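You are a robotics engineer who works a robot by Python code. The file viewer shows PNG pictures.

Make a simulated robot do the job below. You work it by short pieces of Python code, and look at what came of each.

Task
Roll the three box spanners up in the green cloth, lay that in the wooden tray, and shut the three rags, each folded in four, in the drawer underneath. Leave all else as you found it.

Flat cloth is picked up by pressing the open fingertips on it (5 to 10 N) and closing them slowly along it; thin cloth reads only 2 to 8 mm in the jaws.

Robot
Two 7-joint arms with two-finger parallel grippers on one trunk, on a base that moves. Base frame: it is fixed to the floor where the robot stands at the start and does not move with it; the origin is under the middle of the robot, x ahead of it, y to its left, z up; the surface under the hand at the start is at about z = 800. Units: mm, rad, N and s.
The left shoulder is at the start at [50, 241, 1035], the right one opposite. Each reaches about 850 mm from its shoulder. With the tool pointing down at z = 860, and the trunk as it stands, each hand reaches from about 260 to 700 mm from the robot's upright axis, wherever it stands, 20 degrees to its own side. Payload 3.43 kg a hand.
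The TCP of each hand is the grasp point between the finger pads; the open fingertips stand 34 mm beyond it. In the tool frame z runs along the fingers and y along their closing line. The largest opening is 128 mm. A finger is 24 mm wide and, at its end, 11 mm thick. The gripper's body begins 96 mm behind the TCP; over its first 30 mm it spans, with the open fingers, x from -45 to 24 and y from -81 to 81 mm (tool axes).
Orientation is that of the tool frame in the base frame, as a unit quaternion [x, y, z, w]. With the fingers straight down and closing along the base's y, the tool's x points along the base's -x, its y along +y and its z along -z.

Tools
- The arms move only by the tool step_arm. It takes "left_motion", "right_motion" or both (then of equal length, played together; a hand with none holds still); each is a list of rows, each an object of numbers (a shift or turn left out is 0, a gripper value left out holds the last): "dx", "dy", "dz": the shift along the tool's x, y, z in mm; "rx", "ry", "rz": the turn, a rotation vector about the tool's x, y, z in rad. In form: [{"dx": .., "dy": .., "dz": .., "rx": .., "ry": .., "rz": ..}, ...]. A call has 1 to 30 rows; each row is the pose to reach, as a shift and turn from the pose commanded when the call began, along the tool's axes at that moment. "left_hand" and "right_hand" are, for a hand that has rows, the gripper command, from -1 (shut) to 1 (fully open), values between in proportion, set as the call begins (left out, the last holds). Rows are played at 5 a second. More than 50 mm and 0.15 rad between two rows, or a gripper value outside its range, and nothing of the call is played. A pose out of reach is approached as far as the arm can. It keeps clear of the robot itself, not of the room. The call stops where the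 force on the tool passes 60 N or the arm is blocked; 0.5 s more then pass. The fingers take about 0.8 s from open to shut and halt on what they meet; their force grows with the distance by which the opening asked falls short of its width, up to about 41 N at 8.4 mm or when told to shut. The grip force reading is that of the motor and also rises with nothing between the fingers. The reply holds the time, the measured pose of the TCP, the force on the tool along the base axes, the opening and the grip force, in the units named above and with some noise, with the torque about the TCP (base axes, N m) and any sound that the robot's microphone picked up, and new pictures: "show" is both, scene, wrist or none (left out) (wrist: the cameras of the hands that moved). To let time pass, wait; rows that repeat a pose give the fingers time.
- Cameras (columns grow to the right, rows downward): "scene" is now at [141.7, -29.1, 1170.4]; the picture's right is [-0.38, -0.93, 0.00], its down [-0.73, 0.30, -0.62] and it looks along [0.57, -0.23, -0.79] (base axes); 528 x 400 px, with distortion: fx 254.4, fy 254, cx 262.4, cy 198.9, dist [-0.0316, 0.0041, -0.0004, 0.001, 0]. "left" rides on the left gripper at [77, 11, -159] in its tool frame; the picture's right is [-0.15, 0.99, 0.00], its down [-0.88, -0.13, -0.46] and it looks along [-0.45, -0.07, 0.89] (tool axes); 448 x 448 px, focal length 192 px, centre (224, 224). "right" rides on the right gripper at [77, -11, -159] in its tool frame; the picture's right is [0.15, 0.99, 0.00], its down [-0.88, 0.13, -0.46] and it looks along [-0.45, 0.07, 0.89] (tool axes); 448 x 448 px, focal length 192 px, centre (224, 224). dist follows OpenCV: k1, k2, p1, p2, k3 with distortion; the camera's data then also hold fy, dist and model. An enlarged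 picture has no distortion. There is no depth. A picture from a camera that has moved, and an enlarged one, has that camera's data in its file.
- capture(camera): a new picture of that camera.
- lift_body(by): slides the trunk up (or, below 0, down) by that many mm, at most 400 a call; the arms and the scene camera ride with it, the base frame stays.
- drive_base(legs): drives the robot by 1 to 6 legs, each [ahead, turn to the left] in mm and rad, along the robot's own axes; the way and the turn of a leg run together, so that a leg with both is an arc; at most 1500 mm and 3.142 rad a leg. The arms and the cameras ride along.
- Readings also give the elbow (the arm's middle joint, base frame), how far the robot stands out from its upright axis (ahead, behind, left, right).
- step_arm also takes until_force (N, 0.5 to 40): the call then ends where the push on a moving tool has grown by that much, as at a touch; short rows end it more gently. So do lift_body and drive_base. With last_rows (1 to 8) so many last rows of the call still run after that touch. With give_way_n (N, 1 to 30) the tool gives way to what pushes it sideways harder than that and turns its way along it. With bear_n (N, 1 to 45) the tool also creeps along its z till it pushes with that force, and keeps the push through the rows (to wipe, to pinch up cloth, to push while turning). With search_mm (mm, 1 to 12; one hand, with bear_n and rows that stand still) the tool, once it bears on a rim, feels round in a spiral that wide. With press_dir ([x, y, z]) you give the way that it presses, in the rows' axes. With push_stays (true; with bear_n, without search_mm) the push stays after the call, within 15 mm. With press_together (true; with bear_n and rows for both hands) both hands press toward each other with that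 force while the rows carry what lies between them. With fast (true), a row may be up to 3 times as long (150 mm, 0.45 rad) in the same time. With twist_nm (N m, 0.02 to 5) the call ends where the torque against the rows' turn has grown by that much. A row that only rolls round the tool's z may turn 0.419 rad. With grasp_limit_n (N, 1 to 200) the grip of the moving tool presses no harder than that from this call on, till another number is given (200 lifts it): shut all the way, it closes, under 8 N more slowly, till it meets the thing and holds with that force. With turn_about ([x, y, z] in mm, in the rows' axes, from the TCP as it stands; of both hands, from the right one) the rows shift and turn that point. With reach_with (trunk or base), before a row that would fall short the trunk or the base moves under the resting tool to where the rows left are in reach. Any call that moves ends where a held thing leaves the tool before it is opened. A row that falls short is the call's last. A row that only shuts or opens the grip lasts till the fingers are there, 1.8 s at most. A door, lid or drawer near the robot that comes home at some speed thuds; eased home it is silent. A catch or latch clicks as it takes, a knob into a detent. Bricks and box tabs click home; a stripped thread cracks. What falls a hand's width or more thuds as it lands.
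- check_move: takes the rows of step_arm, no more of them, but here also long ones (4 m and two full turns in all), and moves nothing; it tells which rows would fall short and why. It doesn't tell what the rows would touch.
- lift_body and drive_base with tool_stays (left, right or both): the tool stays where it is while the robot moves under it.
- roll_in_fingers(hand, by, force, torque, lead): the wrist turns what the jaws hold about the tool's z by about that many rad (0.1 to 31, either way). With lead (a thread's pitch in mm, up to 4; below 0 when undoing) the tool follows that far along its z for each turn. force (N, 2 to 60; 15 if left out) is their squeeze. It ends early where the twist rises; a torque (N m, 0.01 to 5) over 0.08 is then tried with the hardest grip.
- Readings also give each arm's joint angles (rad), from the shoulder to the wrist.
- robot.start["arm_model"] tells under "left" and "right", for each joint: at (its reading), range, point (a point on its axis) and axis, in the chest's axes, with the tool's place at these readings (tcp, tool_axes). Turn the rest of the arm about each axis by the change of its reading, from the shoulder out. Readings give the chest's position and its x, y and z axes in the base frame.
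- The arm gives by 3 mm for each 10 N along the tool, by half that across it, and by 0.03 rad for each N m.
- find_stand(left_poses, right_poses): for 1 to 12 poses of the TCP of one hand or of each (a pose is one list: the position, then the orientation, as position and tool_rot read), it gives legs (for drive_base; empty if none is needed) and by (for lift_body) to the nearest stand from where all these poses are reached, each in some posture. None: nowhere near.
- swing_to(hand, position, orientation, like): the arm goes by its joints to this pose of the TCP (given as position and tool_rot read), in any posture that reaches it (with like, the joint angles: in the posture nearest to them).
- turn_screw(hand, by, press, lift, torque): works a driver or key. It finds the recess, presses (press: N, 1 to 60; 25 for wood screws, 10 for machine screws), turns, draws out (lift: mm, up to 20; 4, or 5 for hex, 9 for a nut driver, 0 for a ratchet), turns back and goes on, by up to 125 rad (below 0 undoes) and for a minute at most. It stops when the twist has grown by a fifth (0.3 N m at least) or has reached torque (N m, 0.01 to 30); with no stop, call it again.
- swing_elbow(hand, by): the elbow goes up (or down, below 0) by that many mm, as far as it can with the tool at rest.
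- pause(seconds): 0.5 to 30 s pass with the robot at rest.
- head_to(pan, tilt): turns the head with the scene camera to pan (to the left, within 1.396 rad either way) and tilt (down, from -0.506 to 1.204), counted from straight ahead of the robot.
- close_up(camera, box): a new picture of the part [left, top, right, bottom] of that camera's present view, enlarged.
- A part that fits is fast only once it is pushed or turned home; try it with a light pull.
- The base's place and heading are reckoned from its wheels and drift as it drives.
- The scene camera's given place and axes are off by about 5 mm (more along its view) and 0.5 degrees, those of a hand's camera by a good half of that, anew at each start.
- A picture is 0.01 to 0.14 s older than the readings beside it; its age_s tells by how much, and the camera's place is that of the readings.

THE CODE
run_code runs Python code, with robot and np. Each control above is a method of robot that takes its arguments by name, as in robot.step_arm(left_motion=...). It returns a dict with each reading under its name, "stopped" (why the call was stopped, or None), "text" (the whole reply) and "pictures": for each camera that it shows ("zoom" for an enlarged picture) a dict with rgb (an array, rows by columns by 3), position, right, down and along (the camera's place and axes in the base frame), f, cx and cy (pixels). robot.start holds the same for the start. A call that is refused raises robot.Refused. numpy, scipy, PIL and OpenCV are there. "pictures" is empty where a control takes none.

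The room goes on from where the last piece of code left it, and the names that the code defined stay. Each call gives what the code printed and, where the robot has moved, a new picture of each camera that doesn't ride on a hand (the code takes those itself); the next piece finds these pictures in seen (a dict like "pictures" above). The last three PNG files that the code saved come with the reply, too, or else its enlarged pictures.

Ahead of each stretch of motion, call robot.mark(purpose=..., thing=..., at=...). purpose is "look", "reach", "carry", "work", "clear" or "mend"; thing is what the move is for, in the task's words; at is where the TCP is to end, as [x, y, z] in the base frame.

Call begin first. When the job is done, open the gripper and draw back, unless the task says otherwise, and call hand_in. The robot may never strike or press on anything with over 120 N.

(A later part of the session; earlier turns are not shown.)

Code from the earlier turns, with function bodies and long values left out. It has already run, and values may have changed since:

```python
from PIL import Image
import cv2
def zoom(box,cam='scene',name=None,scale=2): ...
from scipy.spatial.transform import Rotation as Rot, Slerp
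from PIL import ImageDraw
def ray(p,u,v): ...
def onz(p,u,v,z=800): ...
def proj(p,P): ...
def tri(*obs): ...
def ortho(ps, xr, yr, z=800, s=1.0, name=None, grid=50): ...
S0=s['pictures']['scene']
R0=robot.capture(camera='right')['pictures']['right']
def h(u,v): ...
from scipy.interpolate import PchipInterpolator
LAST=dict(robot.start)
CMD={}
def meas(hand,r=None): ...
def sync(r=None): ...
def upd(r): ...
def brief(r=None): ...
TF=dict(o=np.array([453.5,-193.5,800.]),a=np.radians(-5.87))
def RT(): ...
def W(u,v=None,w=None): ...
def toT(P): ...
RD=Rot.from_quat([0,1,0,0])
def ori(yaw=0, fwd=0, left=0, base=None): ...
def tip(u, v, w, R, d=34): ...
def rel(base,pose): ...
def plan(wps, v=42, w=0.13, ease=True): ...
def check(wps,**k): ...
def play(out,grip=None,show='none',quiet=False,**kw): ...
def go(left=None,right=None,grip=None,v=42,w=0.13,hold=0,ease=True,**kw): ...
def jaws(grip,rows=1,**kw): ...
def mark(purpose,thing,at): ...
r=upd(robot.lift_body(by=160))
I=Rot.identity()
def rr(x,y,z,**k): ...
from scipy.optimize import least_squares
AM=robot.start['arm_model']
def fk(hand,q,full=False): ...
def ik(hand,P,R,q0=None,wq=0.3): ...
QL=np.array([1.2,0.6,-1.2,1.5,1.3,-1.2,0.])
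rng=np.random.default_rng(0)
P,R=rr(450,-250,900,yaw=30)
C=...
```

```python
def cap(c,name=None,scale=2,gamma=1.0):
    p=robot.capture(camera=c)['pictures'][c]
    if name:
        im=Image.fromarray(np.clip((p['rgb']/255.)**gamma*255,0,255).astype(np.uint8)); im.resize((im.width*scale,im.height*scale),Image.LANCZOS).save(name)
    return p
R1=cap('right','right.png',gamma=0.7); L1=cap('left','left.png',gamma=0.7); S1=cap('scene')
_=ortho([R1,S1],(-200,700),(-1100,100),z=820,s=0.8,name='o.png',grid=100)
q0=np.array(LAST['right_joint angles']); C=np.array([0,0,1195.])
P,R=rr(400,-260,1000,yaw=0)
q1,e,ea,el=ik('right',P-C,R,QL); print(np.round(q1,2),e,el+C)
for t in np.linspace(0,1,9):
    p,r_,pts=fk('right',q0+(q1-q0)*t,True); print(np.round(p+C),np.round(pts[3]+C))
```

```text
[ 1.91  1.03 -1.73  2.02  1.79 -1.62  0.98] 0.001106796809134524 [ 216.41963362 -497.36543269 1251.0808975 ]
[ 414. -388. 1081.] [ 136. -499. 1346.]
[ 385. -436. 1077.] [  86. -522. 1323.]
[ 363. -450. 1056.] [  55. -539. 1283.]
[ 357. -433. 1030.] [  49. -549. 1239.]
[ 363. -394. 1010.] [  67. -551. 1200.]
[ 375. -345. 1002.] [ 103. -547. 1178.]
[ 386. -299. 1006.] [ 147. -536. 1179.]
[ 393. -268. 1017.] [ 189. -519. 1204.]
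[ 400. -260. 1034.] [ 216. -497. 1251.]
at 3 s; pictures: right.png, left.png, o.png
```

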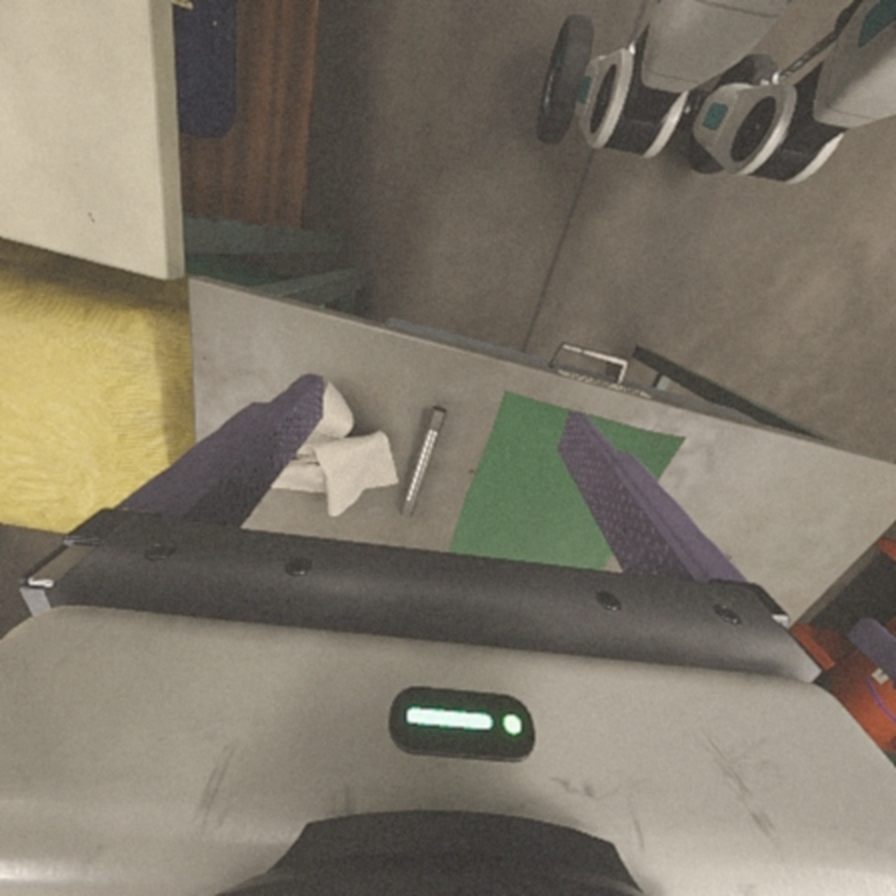

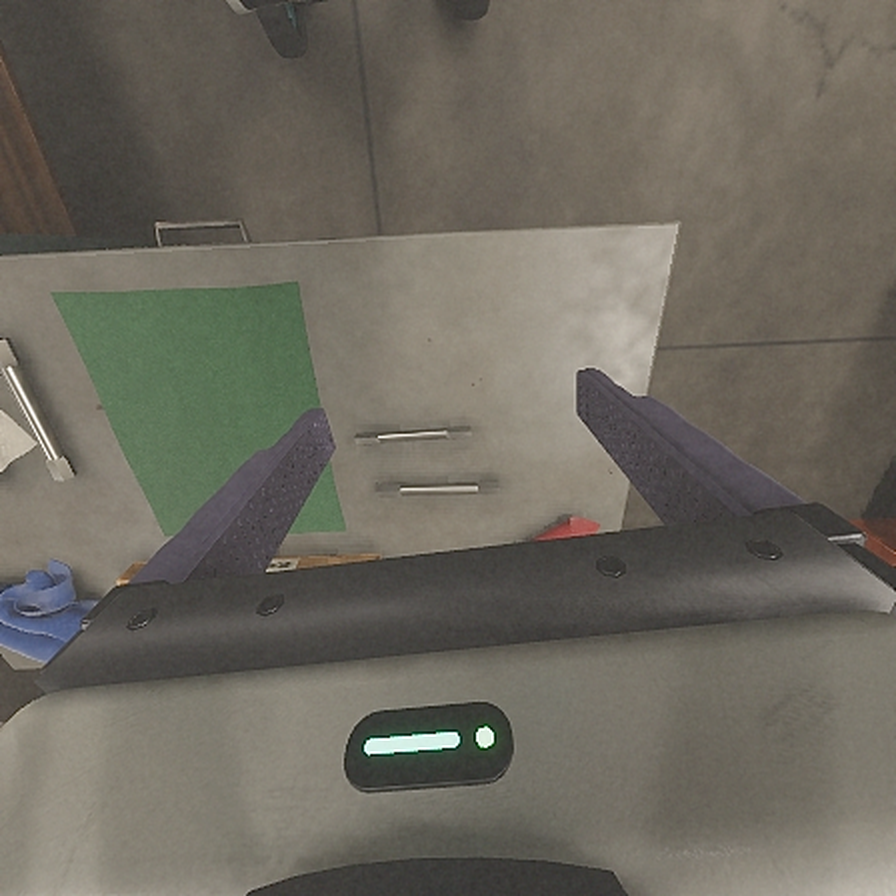

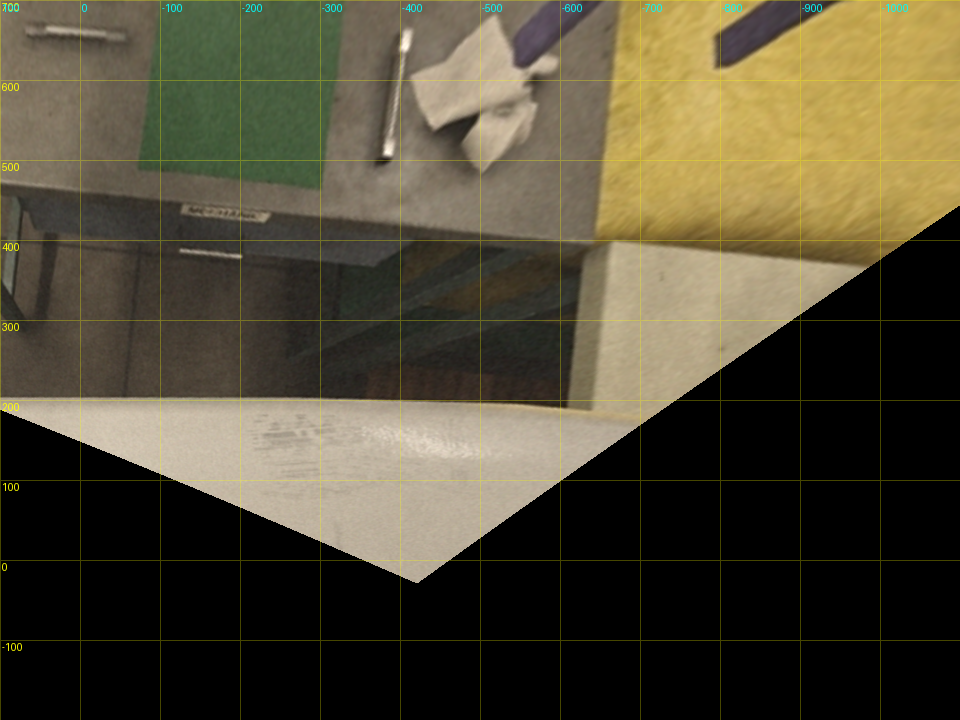

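```python
mark('reach','box spanners',[780,-160,1047])
r=upd(robot.drive_base(legs=[[0,-0.8],[167,0],[108,0.6975]])); sync(); print(r['text'])
r=upd(robot.head_to(pan=0.0,tilt=1.0)); sync(); print(r['stopped'])
```

```text
t: 8.2
left_position: [781.8, -140.3, 1047.0]
left_tool_rot: [0.039, 0.999, 0.0, 0.0]
left_contact_force: [-0.4, 0.6, 0.0]
left_moment: [0.07, -0.19, -0.12]
left_opening: 127.8
left_gripper_force: 0.1
left_joint angles: [1.71, 0.164, -1.515, 0.99, 1.644, -1.712, 0.834]
left_elbow: [585.0, 82.0, 1240.0]
right_position: [590.4, -580.6, 1081.7]
right_tool_rot: [0.04, 0.999, 0.0, 0.0]
right_contact_force: [0.0, 1.8, 0.5]
right_moment: [-0.4, -0.1, -0.08]
right_opening: 127.8
right_gripper_force: 0.3
right_joint angles: [-0.415, 2.133, 0.461, 1.796, 2.065, -1.443, 0.438]
right_elbow: [304.0, -669.0, 1346.0]
trunk travel left (down, up): [-367.0, 34.0]
robot x, y, heading: [205.3, -161.5, -0.084]
stands out: [620.0, 280.0, 340.0, 570.0]
chest position: [208.4, -160.4, 1195.4]
chest axes: [[0.9968, -0.08, -0.0001], [0.08, 0.9968, -0.0002], [0.0001, 0.0002, 1.0]]
head pan, tilt: [-0.386, 0.906]
None
at 10 s; pictures: scene
```

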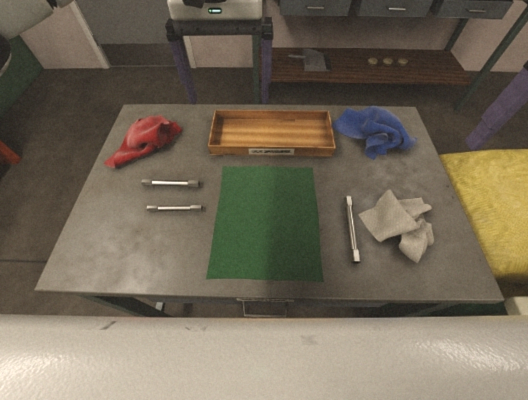

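```python
S2=cap('scene')
zl=zoom([20,255,120,330]); zr=zoom([430,255,528,330])
Image.fromarray(np.hstack([zl['rgb'],zr['rgb']])).save('z.png')
def tiles(ur,vr,w=0,cam='scene',size=130):
    p=cap(cam)
    pts=np.array([W(u,v,ww) for u in ur for v in vr for ww in (w,)]); uv=proj(p,pts)
    H,Wd=p['rgb'].shape[:2]
    lo=np.clip(uv.min(0)-4,0,[Wd,H]); hi=np.clip(uv.max(0)+4,0,[Wd,H])
    nx=max(1,int(np.ceil((hi[0]-lo[0])/size))); ny=max(1,int(np.ceil((hi[1]-lo[1])/(size*0.75))))
    out=[p]
    for i in range(nx):
        for j in range(ny):
            b=[lo[0]+(hi[0]-lo[0])*i/nx-4,lo[1]+(hi[1]-lo[1])*j/ny-4,lo[0]+(hi[0]-lo[0])*(i+1)/nx+4,lo[1]+(hi[1]-lo[1])*(j+1)/ny+4]
            b=[int(max(0,b[0])),int(max(0,b[1])),int(min(Wd,b[2])),int(min(H,b[3]))]
            out.append(zoom(b,cam))
    return out
def top(ur,vr,w=0,s=2.0,name='top.png',grid=50,ps=None,gamma=0.8):
    # top view in the table frame: up=+u, left=+v
    if ps is None: ps=tiles(ur,vr,w)
    if isinstance(ps,dict): ps=[ps]
    us=np.arange(ur[1],ur[0],-1/s); vs=np.arange(vr[1],vr[0],-1/s)
    V,U=np.meshgrid(vs,us); P=TF['o']+np.stack([U,V,np.full_like(U,w)],-1)@RT().as_matrix().T
    out=np.zeros(U.shape+(3,),np.uint8)
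    for p in ps:
        uv=proj(p,P).astype(np.float32); hh,ww=p['rgb'].shape[:2]
        im=cv2.remap(np.ascontiguousarray(p['rgb']),uv[...,0],uv[...,1],cv2.INTER_CUBIC)
        m=(uv[...,0]>=1)&(uv[...,0]<ww-2)&(uv[...,1]>=1)&(uv[...,1]<hh-2); out[m]=im[m]
    global TOP
    TOP=dict(rgb=out.copy(),ur=ur,vr=vr,s=s,w=w,ps=ps)
    if name:
        I_=Image.fromarray(np.clip((out/255.)**gamma*255,0,255).astype(np.uint8)).convert('RGBA'); ov=Image.new('RGBA',I_.size,(0,0,0,0)); d=ImageDraw.Draw(ov)
        if grid:
            for x in range(int(np.ceil(ur[0]/grid))*grid,int(ur[1])+1,grid):
                v=(ur[1]-x)*s; d.line([(0,v),(I_.width,v)],fill=(255,255,0,55)); d.text((2,v+1),str(x),fill=(255,255,0,255))
            for y in range(int(np.ceil(vr[0]/grid))*grid,int(vr[1])+1,grid):
                u=(vr[1]-y)*s; d.line([(u,0),(u,I_.height)],fill=(255,255,0,55)); d.text((u+2,2),str(y),fill=(0,255,255,255))
        Image.alpha_composite(I_,ov).convert('RGB').save(name)
    return TOP
T0=top((-50,620),(-520,520),s=1.3)
print(S2['position'],toT(S2['position']))
```

```text
[ 349.4 -171.9 1323.8] [-105.76322061   10.84025675  523.8       ]
at 10 s; pictures: z.png, top.png
```

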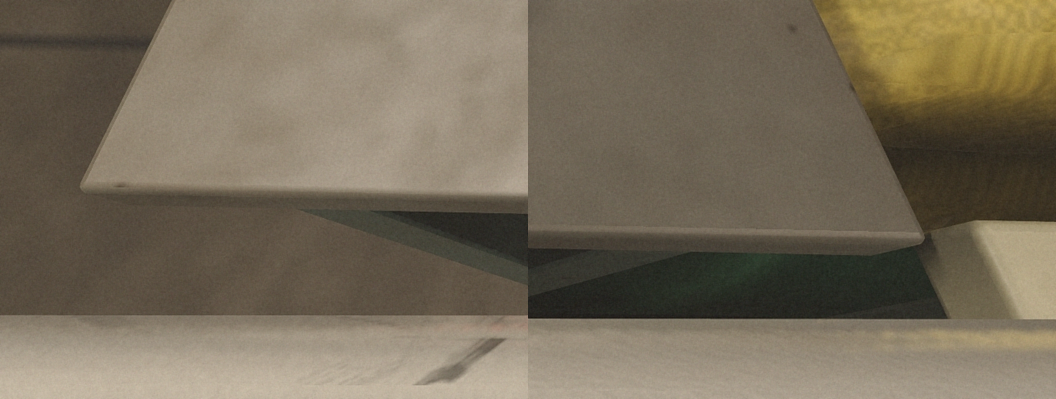

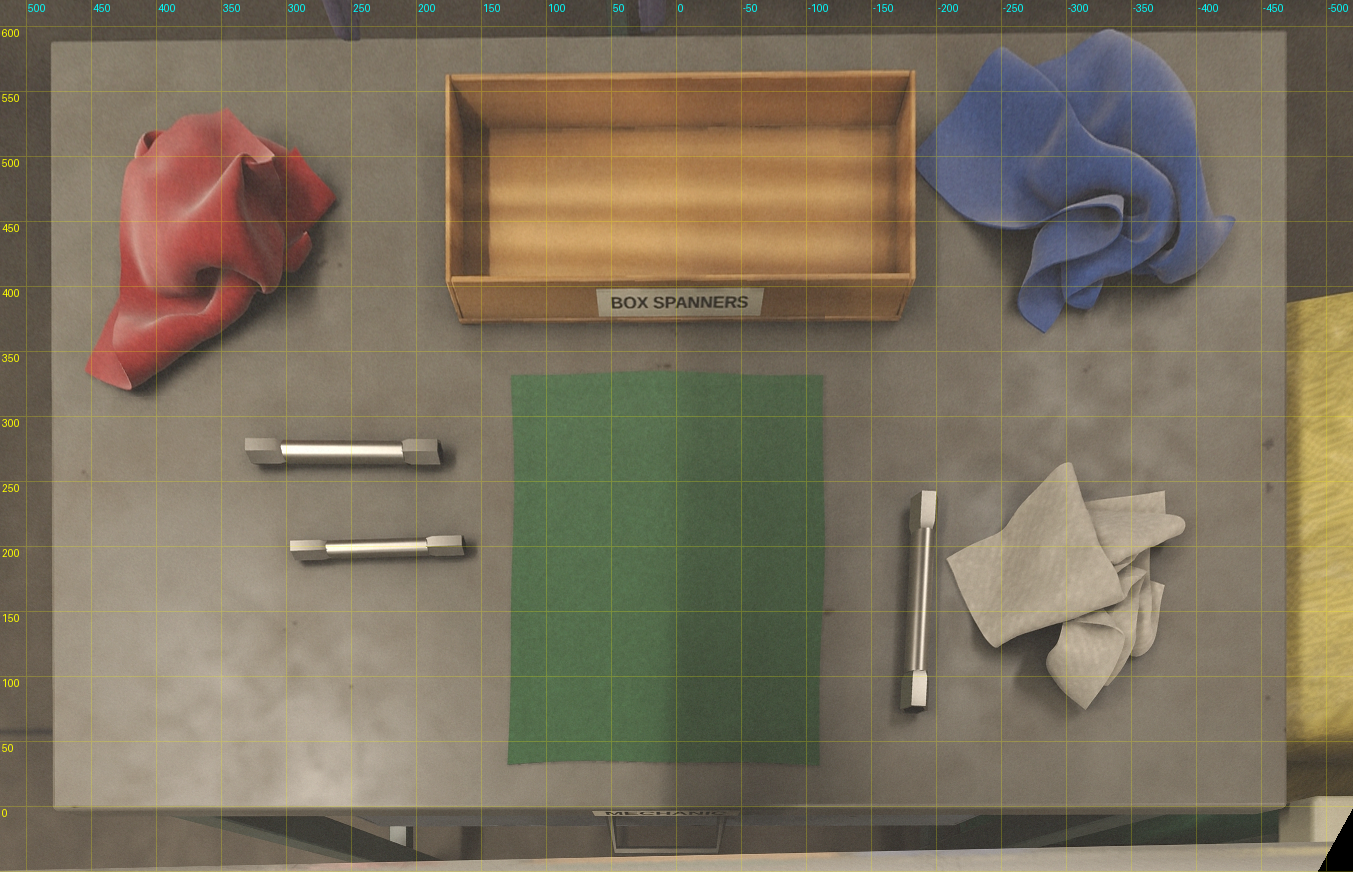

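```python
Ta=top((160,300),(140,350),w=8,s=5,name='a.png',grid=10)
Tb=top((50,260),(-240,-140),w=10,s=5,name='b.png',grid=10)
L2=cap('left','left.png'); R2=cap('right')
```

```text
at 10 s; pictures: a.png, b.png, left.png
```

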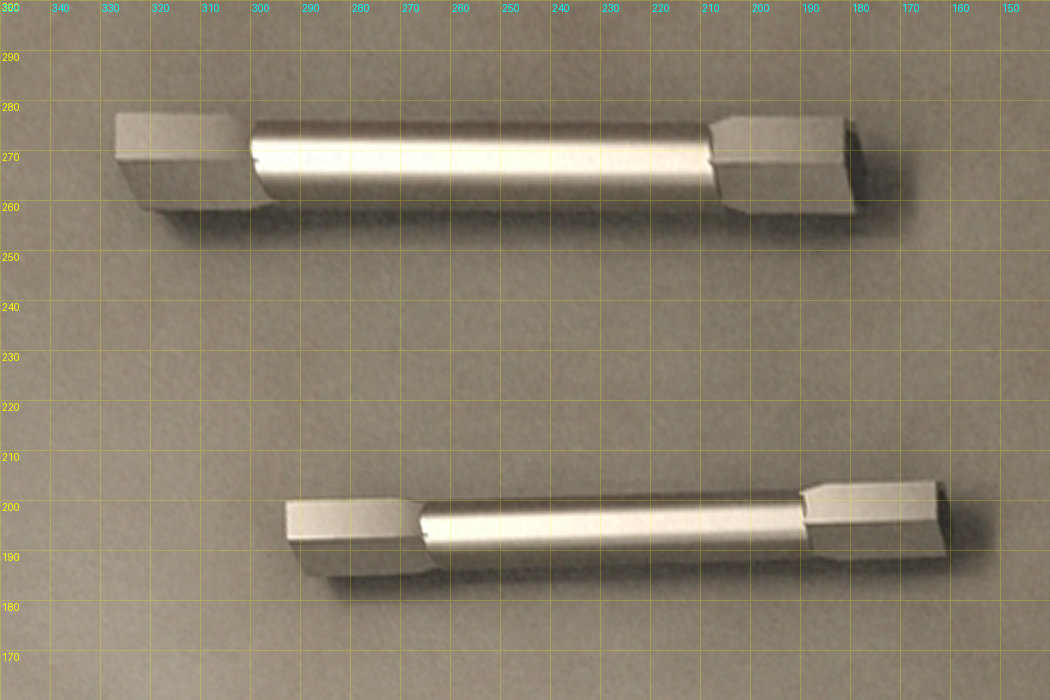

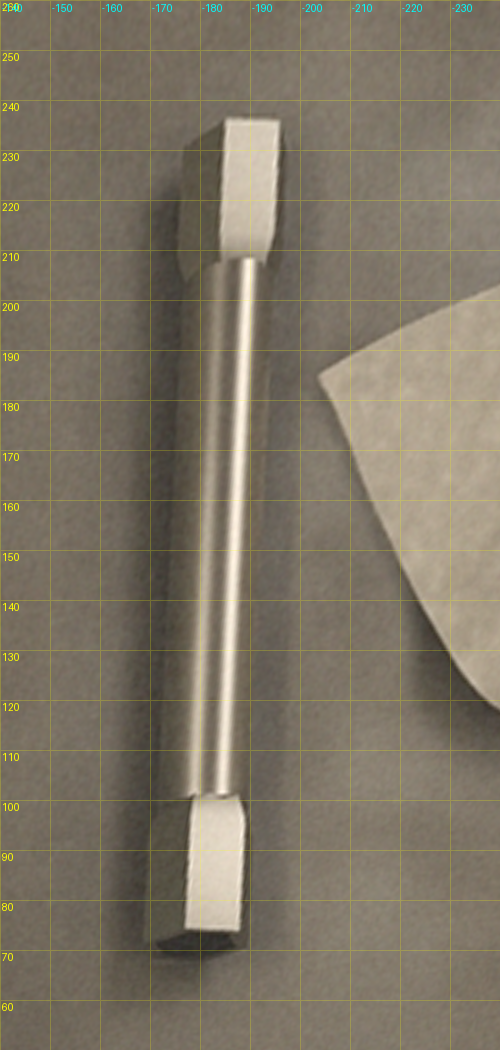

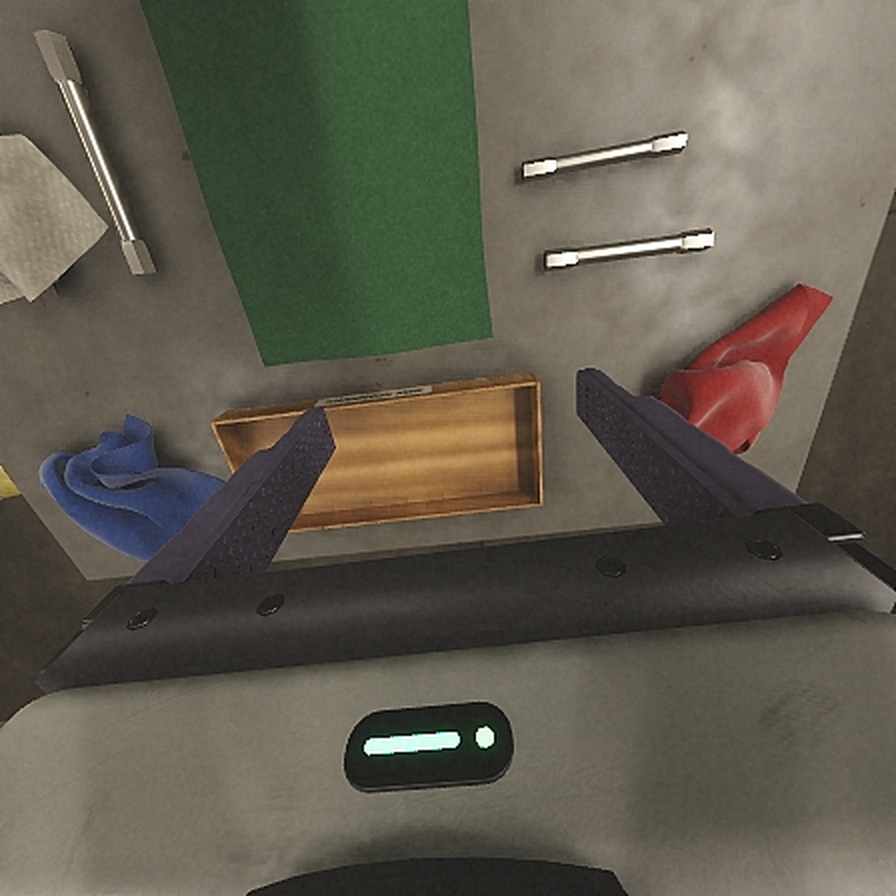

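```python
np.set_printoptions(suppress=True,precision=1,linewidth=160)
for nm,uv,w_,ref in [('cloth FL',(492,337),1,(332,127)),('cloth FR',(265,366),1,(331,-113)),('mid L',(714,238),8,(267.5,323)),('mid R',(544,260),8,(266.5,180)),('small L',(688,140),7,(192.5,291)),('small R',(523,171),7,(196,161))]:
    print(nm,toT(onz(L2,*h(*uv),800+w_)),ref)
def chest(): return np.array(LAST['chest position']),Rot.from_matrix(np.array(LAST['chest axes']).T)
def ikw(hand,pose,q0=QL):
    c,Rc=chest(); q,e,ea,el=ik(hand,Rc.inv().apply(pose[0]-c),Rc.inv()*pose[1],q0); return q,e,ea,toT(Rc.apply(el)+c)
pre=tip(152,-182.5,110,ori(yaw=-2.7))
q,e,ea,el=ikw('right',pre); print(np.round(q,2).tolist(),e,el)
q0=np.array(LAST['right_joint angles']); c,Rc=chest()
for t in np.linspace(0,1,7):
    p,r_,pts=fk('right',q0+(q-q0)*t,True); print(toT(Rc.apply(p)+c),toT(Rc.apply(pts[3])+c))
print(toT(LAST['left_position']))
```

```text
cloth FL [327.5 130.3   1. ] (332, 127)
cloth FR [ 327.5 -112.2    1. ] (331, -113)
mid L [263.3 336.4   8. ] (267.5, 323)
mid R [262.1 182.9   8. ] (266.5, 180)
small L [187.3 302.4   7. ] (192.5, 291)
small R [191.4 166.2   7. ] (196, 161)
[1.65, 0.88, -1.71, 2.06, 1.57, -1.47, 1.25] 0.0009658215318599164 [  25.6 -453.8  408.9]
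[ 176.4 -371.   282.2] [ -99.9 -487.8  546.3]
[ 140.4 -429.8  253. ] [-157.6 -521.7  502.9]
[ 122.  -421.7  201. ] [-176.9 -539.5  438.7]
[ 126.9 -361.2  157.3] [-153.3 -540.1  379. ]
[ 139.  -279.1  138. ] [ -97.2 -524.2  347.3]
[ 145.3 -210.3  136.9] [ -29.4 -494.3  357.2]
[ 152.  -182.5  144. ] [  25.6 -453.8  408.9]
[321.2  86.3 247.3]
at 10 s; pictures: none, as the robot has not moved
```

```python
mark('reach','long box spanner',pre[0])
r=upd(robot.swing_to(hand='right',position=pre[0].tolist(),orientation=pre[1].as_quat().tolist(),like=q.tolist())); sync(); brief()
preL=tip(265,254,70,ori(yaw=-90)); preR=tip(150,-182,70,ori(yaw=-2.7))
print(check({'left':[preL],'right':[preR]}))
mark('reach','box spanners',preL[0])
r=go(left=preL,right=preR,grip={'left':48,'right':44})
L3=cap('left','left.png'); R3=cap('right','right.png')
```

```text
t 13.8 stopped None
  left T [321.3  86.3 247. ] F [-1.6, 1.3, 0.6] open 127.8 gf 0.0 J [1.71, 0.17, -1.52, 0.99, 1.64, -1.71, 0.84]
  right T [ 151.8 -182.7  143.9] F [-1.9, 0.4, -0.6] open 127.8 gf 0.0 J [1.58, 0.88, -1.64, 2.06, 1.55, -1.51, 1.25]
every row is in reach
t 17.0 stopped None
  left T [265.3 254.5 103.7] F [-0.9, 0.8, 0.7] open 47.9 gf 0.0 J [1.47, 0.73, -1.6, 1.51, 1.51, -1.47, -0.81]
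  right T [ 150.4 -181.6  103.7] F [-0.5, 1.5, 0.6] open 44.5 gf 0.0 J [1.53, 0.88, -1.72, 2.06, 1.46, -1.43, 1.26]
at 17 s; pictures: scene, left.png, right.png
```

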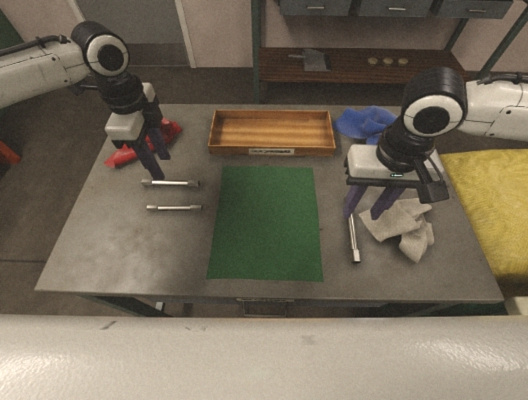

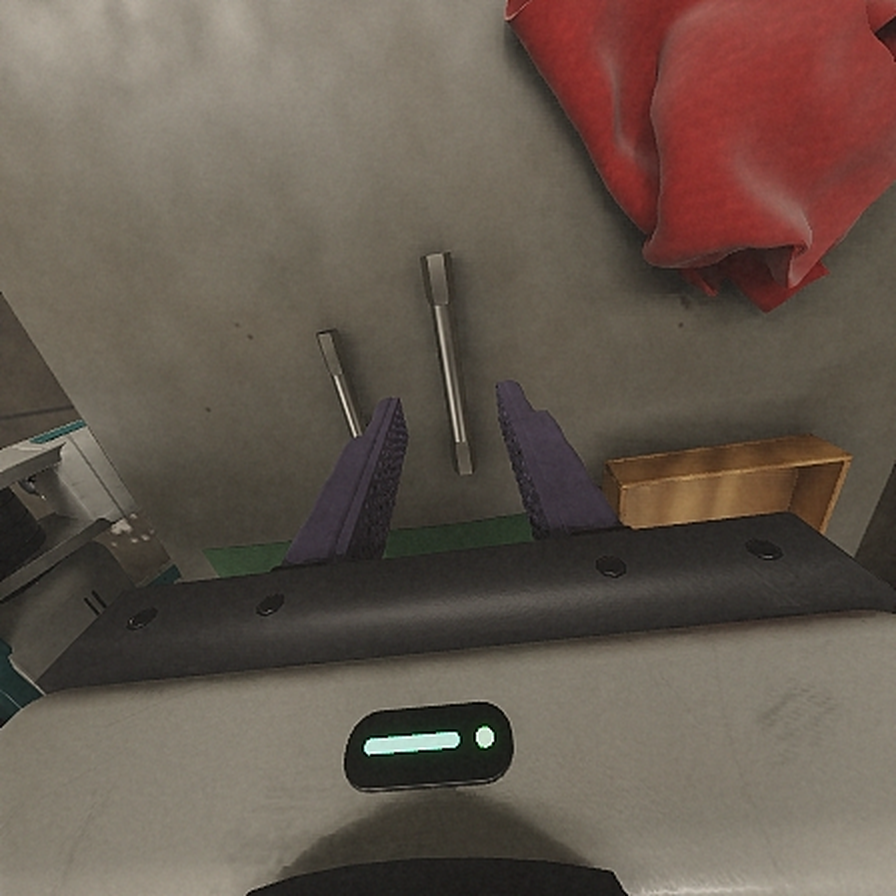

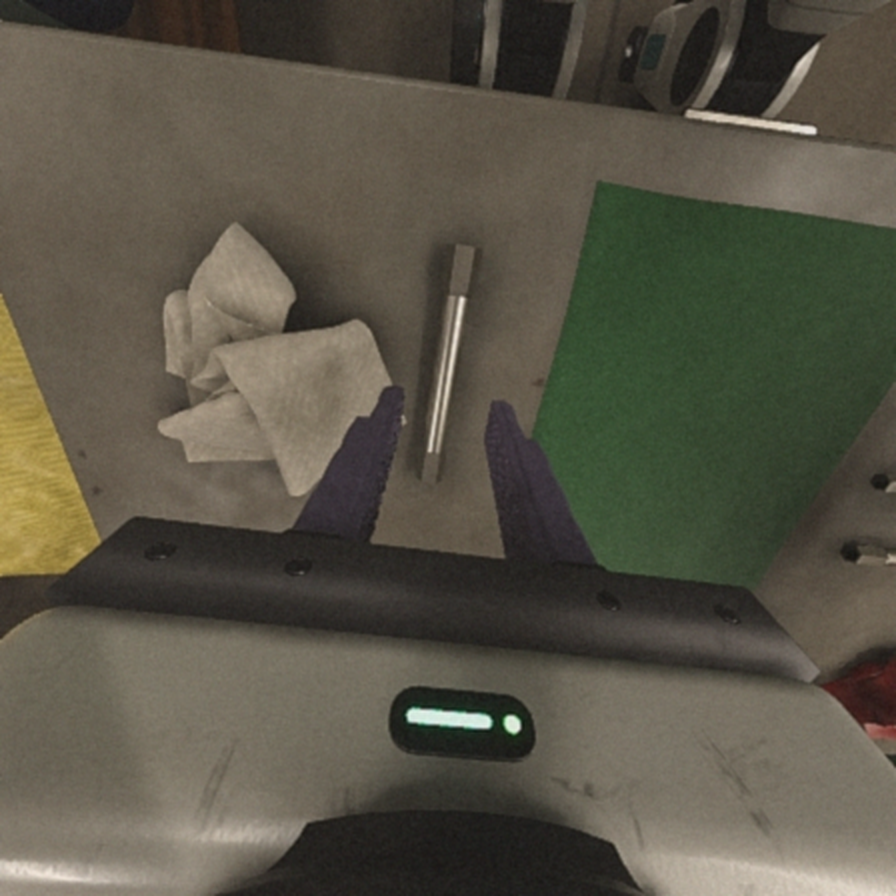

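```python
for nm,p,uv,w_ in [('mid L',L3,(435,255),16),('mid R',L3,(464,474),16),('small L',L3,(325,332),13.5),('big N',R3,(465,246),18.5),('big F',R3,(430,482),18.5),('cloth NR',R3,(599,182),1)]:
    print(nm,toT(onz(p,*h(*uv),800+w_)))
print(tri((L3,*h(435,255)),(L2,*h(715,238)))); 
_=top((160,300),(140,350),w=12,s=4,name='a.png',grid=10,ps=L3)
_=top((0,300),(-260,-60),w=14,s=3,name='b.png',grid=10,ps=R3)
```

```text
mid L [269.3 330.4  16. ]
mid R [267. 183.  16.]
small L [193.7 297.8  13.5]
big N [  70.2 -179.9   18.5]
big F [ 228.3 -186.8   18.5]
cloth NR [  30.6 -108.     1. ]
(array([752.1, 108.4, 817.9]), array([3.3, 3.3]))
at 17 s; pictures: a.png, b.png
```

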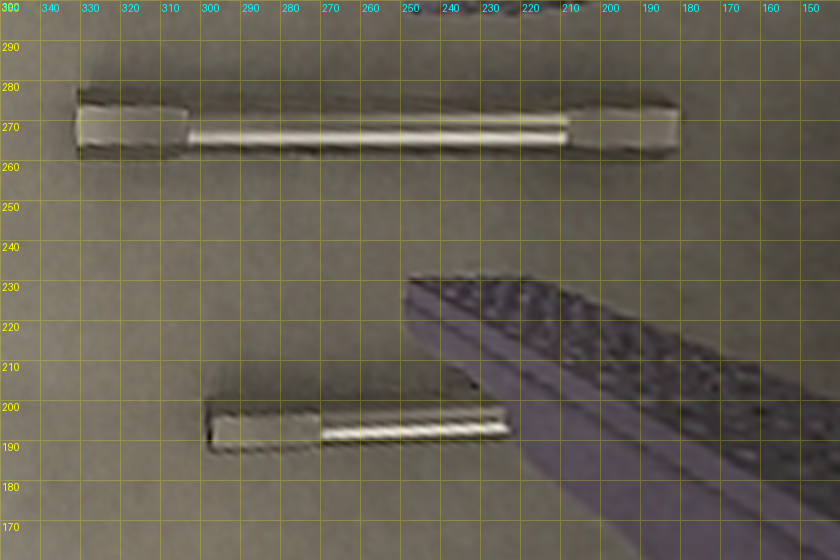

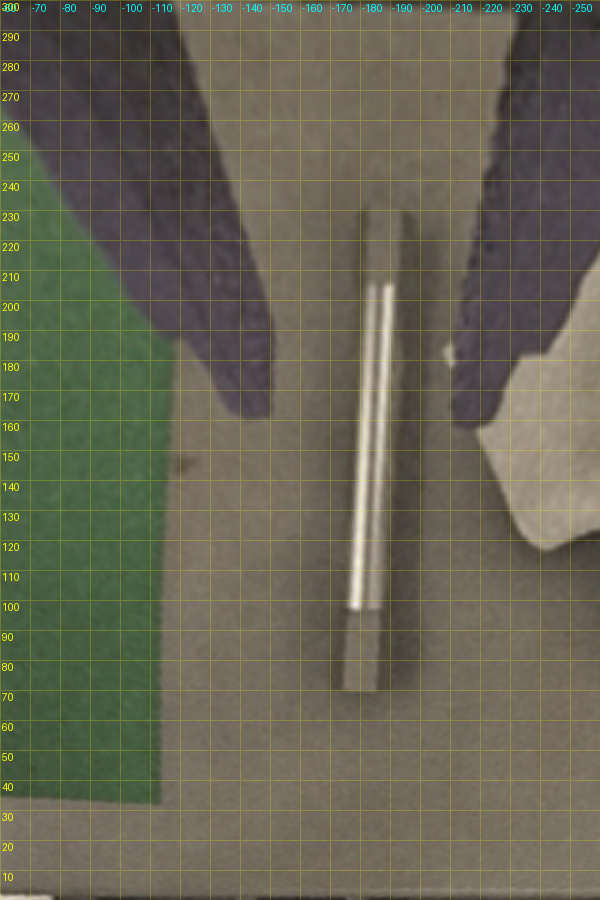

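```python
gL=tip(268,255,3,ori(yaw=-89.3)); gR=tip(150,-183,3,ori(yaw=-2.6))
mark('reach','box spanners',gR[0])
r=go(left=gL,right=gR,grip={'left':40,'right':36},v=25)
r=jaws({'left':0,'right':0})
```

```text
t 18.2 stopped None
  left T [268.3 255.4  36.7] F [-0.3, 1.0, 0.4] open 40.1 gf 0.1 J [1.35, 0.69, -1.62, 1.43, 1.44, -1.36, -0.83]
  right T [ 150.7 -182.3   36.9] F [0.1, 1.2, 0.3] open 35.4 gf 0.1 J [1.4, 0.84, -1.78, 1.99, 1.32, -1.32, 1.25]
t 19.0 stopped None
  left T [268.2 255.4  36.8] F [0.0, 1.5, 0.8] open 17.0 gf 41.5 J [1.35, 0.69, -1.62, 1.43, 1.43, -1.36, -0.83]
  right T [ 150.4 -182.4   36.8] F [0.2, 1.4, 0.2] open 20.4 gf 40.5 J [1.4, 0.85, -1.78, 1.99, 1.32, -1.31, 1.25]
at 19 s; pictures: scene
```

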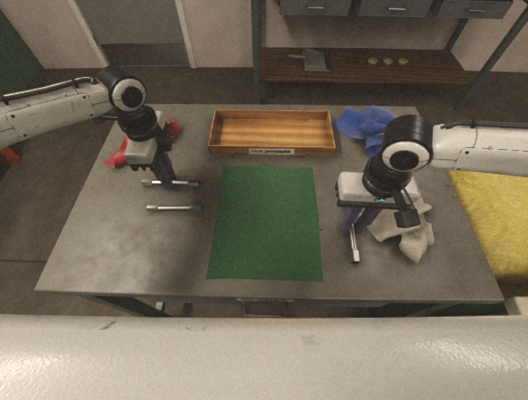

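```python
zoom([160,130,290,260],'right','right.png'); zoom([160,130,290,260],'left','left.png');
```

```text
at 19 s; pictures: right.png, left.png
```

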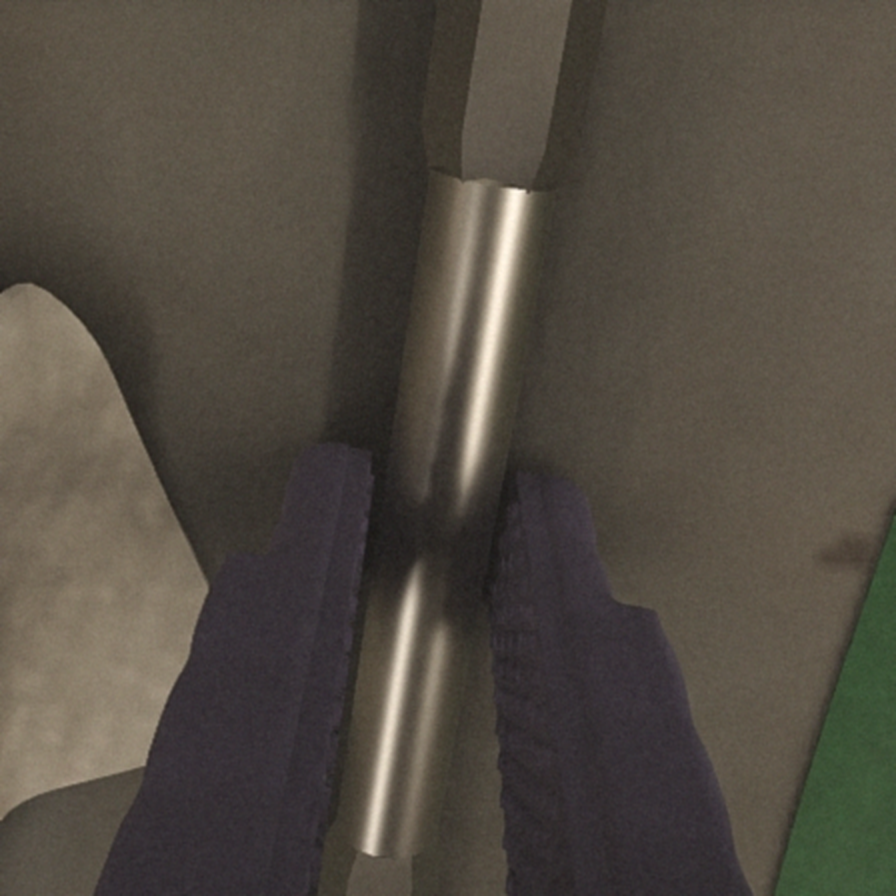

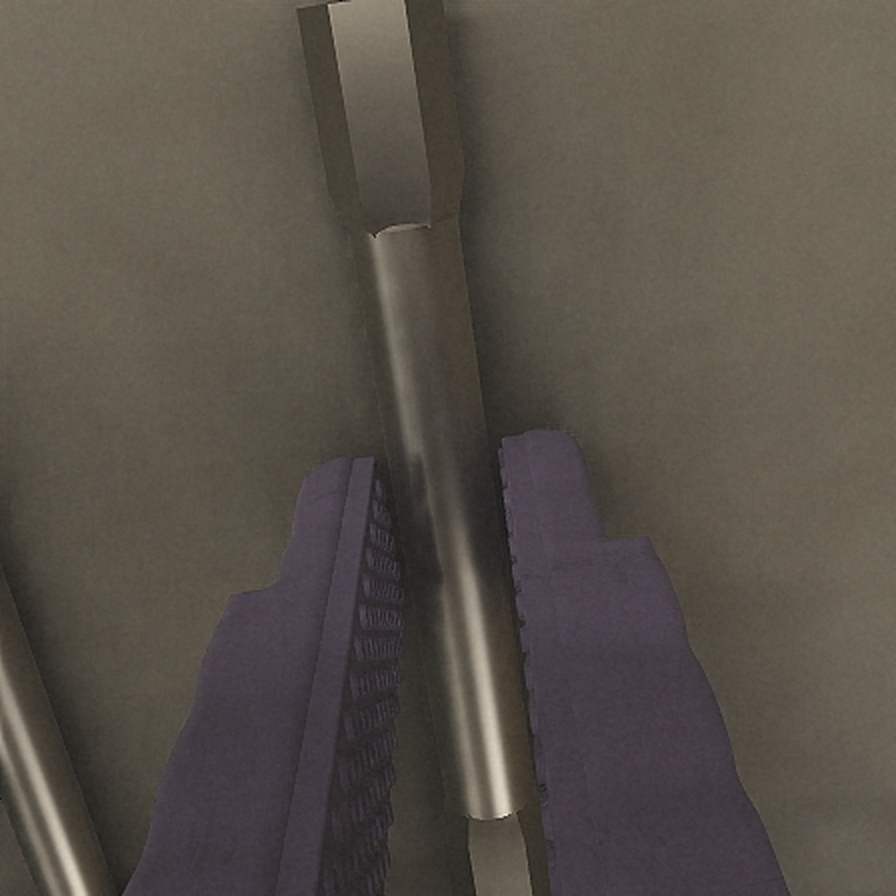

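```python
wl=[tip(262,245,45,ori(yaw=-89.5)),tip(135,40,42,ori(yaw=-90)),tip(119,8,22,ori(yaw=-90))]
wr=[tip(150,-183,50,ori(yaw=0)),tip(142,-190,70,ori(yaw=70)),tip(141,-190,70,ori(yaw=90))]
print(check({'left':wl,'right':wr}))
mark('carry','middle box spanner',tip(119,8,4,ori(yaw=-90))[0])
r=go(left=wl,right=wr)
r=go(left=tip(119,8,2,ori(yaw=-90)),v=5,until_force=5)
zoom([130,100,320,290],'left','left.png');
```

```text
every row is in reach
t 22.5 stopped None
  left T [119.1   8.   56.6] F [-0.4, 2.4, -0.7] open 17.0 gf 41.0 J [1.36, 0.22, -1.68, 1.78, 1.34, -1.46, -0.01]
  right T [ 141.5 -189.3  103.9] F [0.4, -0.1, -1.4] open 20.4 gf 40.9 J [1.57, 0.91, -1.76, 2.09, 1.48, -1.4, -0.36]
t 24.0 stopped None
  left T [118.7   8.1  37.6] F [0.6, 2.0, 3.3] open 17.0 gf 40.7 J [1.33, 0.22, -1.7, 1.76, 1.3, -1.44, -0.02]
  right T [ 141.4 -189.2  104.1] F [0.3, -0.1, -1.5] open 20.4 gf 40.9 J [1.57, 0.91, -1.76, 2.09, 1.48, -1.4, -0.36]
at 24 s; pictures: scene, left.png
```

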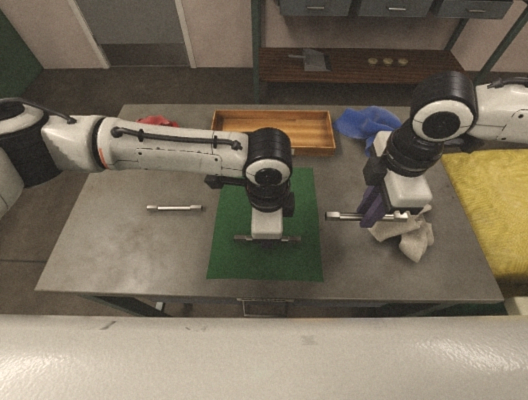

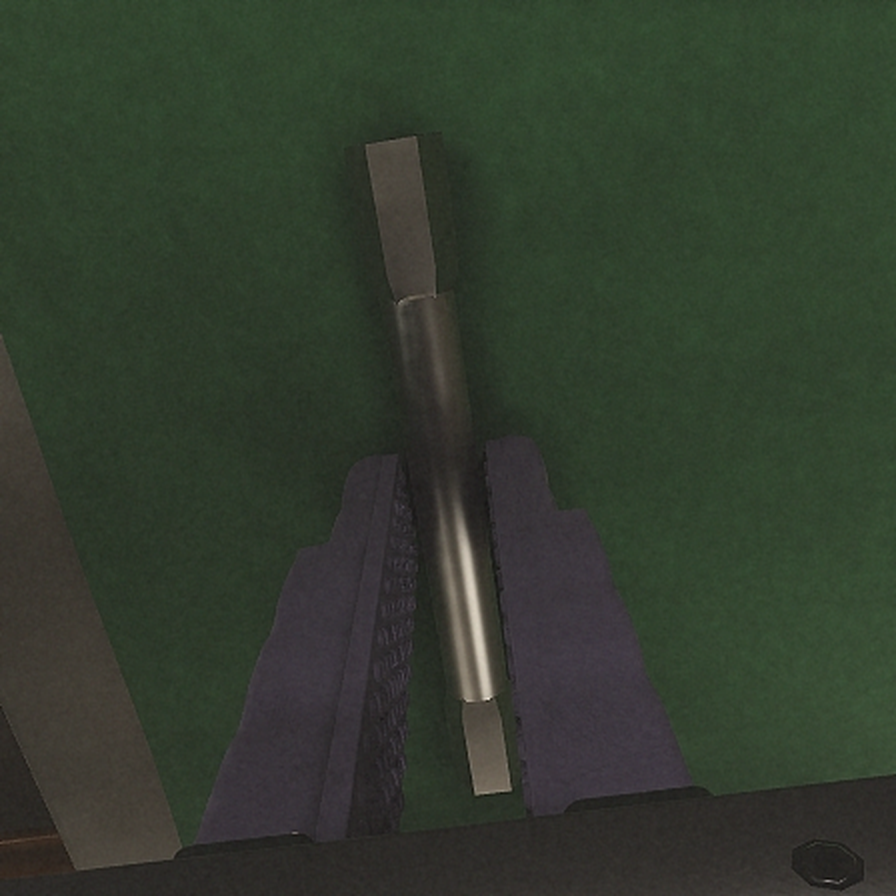

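```python
CMD['left']=tip(119,8,2,ori(yaw=-90))
mark('clear','middle box spanner',tip(119,8,3,ori(yaw=-90))[0])
r=play({'left':[tip(119,8,3.5,ori(yaw=-90))]*2},{'left':34},quiet=True)
wl=[tip(120,14,45,ori(yaw=-90)),tip(160,140,55,ori(yaw=-91)),tip(194.5,229,45,ori(yaw=-91.5))]
wr=[tip(141,-185,70,ori(yaw=90)),tip(141,-100,60,ori(yaw=90)),tip(140.5,8,42,ori(yaw=90))]
print(check({'left':wl,'right':wr}))
mark('carry','long box spanner',tip(140.5,8,20,ori(yaw=90))[0])
r=go(left=wl,right=wr)
pR=zoom([120,90,330,300],'right','right.png'); pL=zoom([120,90,330,300],'left','left.png')
```

```text
every row is in reach
t 27.0 stopped None
  left T [194.3 229.   79.3] F [0.4, -0.4, 0.2] open 34.0 gf 0.1 J [1.42, 0.82, -1.63, 1.82, 1.43, -1.43, -0.6]
  right T [139.9   8.8  76. ] F [-2.0, -0.8, -1.8] open 20.4 gf 41.0 J [1.47, 0.26, -1.73, 1.77, 1.43, -1.4, -0.03]
at 27 s; pictures: scene, right.png, left.png
```

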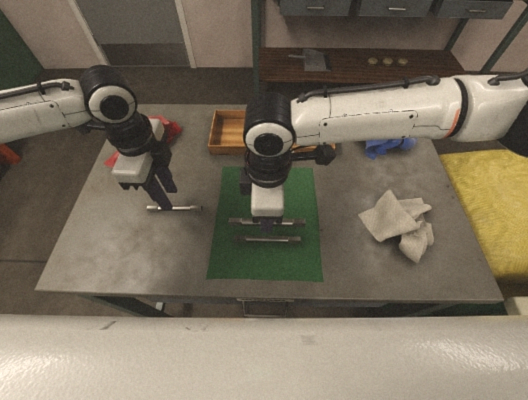

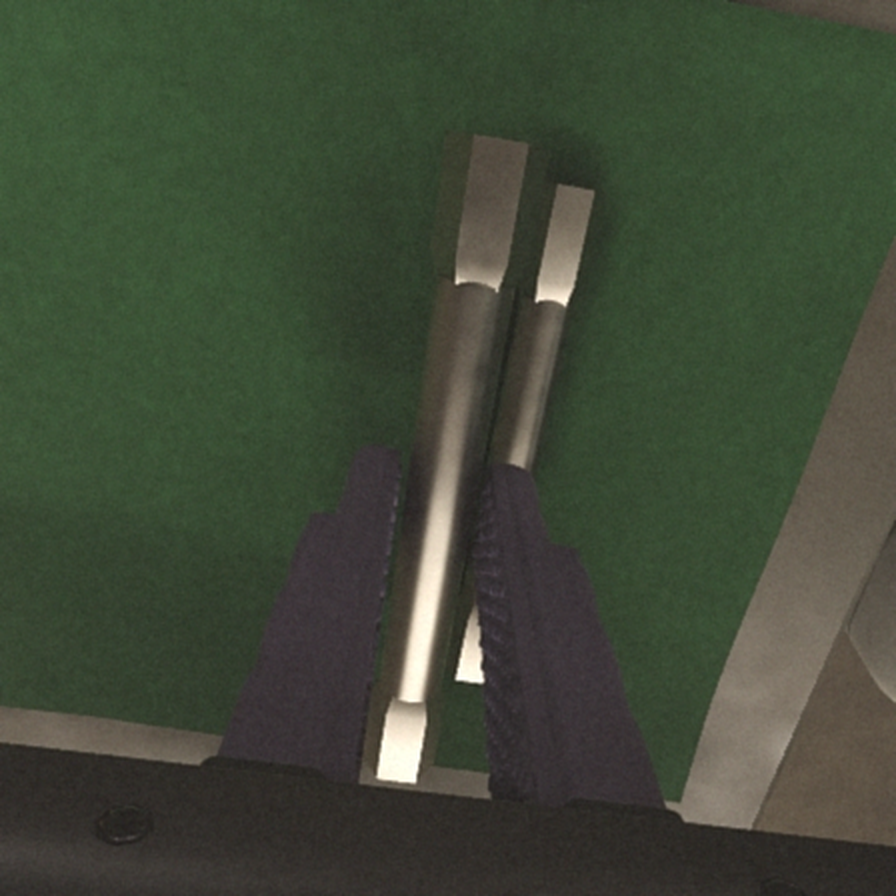

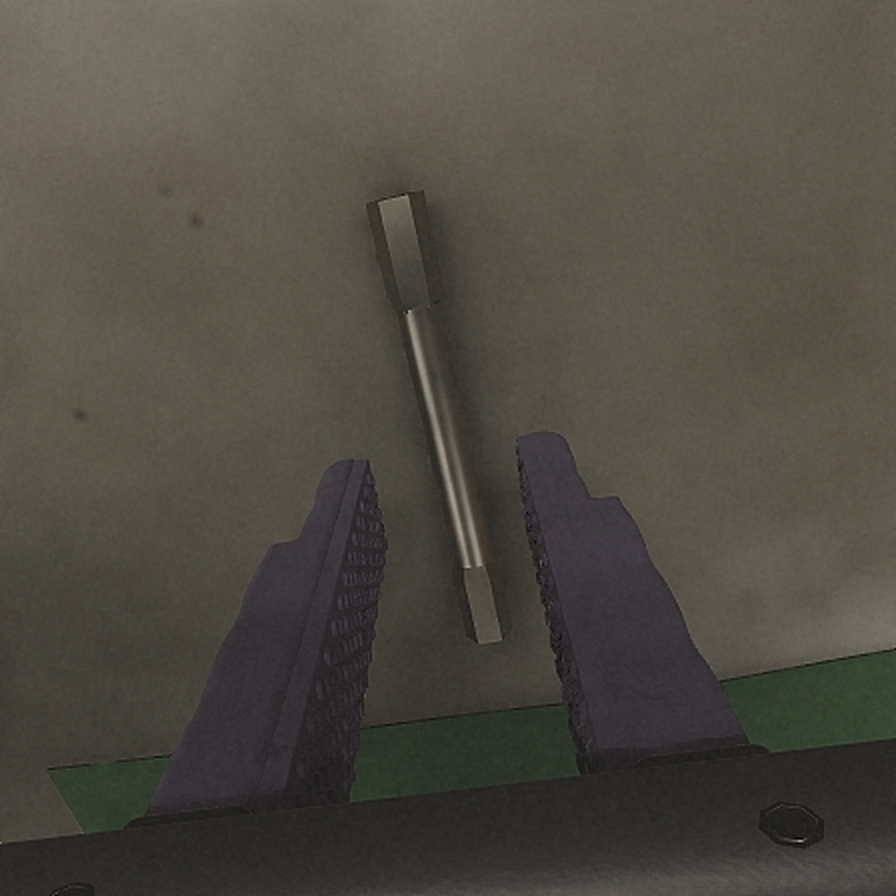

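```python
for nm,p,uv,w_ in [('mid R',pR,(576,187),17),('mid L',pR,(470,682),17),('big R',pR,(501,139),57.5),('big L',pR,(397,781),57.5),('small L',pL,(394,198),13.5),('small R',pL,(490,643),13.5)]:
    print(nm,toT(onz(p,*h(*uv),800+w_)))
```

```text
mid R [120.6 -64.6  17. ]
mid L [121.9  81.3  17. ]
big R [142.3 -71.3  57.5]
big L [142.   89.8  57.5]
small L [194.4 297.4  13.5]
small R [198.4 164.2  13.5]
at 27 s; pictures: none, as the robot has not moved
```

```python
mark('carry','long box spanner',tip(140.7,8,18,ori(yaw=90))[0])
r=go(left=tip(195.5,230.5,2.5,ori(yaw=-91.6)),right=tip(140.7,7.5,18,ori(yaw=89.7)),v=20)
mark('reach','small box spanner',CMD['left'][0])
r=jaws({'left':0,'right':27})
pR=zoom([120,90,330,300],'right','right.png')
```

```text
t 28.3 stopped None
  left T [195.6 231.3  36.2] F [-0.5, 1.9, 0.5] open 34.0 gf 0.0 J [1.34, 0.8, -1.66, 1.77, 1.36, -1.35, -0.62]
  right T [140.3   7.6  52.4] F [0.2, 0.1, -0.5] open 20.4 gf 41.2 J [1.44, 0.26, -1.78, 1.75, 1.4, -1.36, -0.02]
t 29.0 stopped None
  left T [195.6 231.2  36.2] F [-0.4, 1.0, 0.8] open 13.9 gf 41.2 J [1.34, 0.8, -1.66, 1.77, 1.35, -1.35, -0.61]
  right T [140.2   7.7  52.5] F [0.4, 0.0, 0.7] open 27.2 gf 0.0 J [1.44, 0.26, -1.78, 1.75, 1.4, -1.36, -0.02]
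at 29 s; pictures: scene, right.png
```

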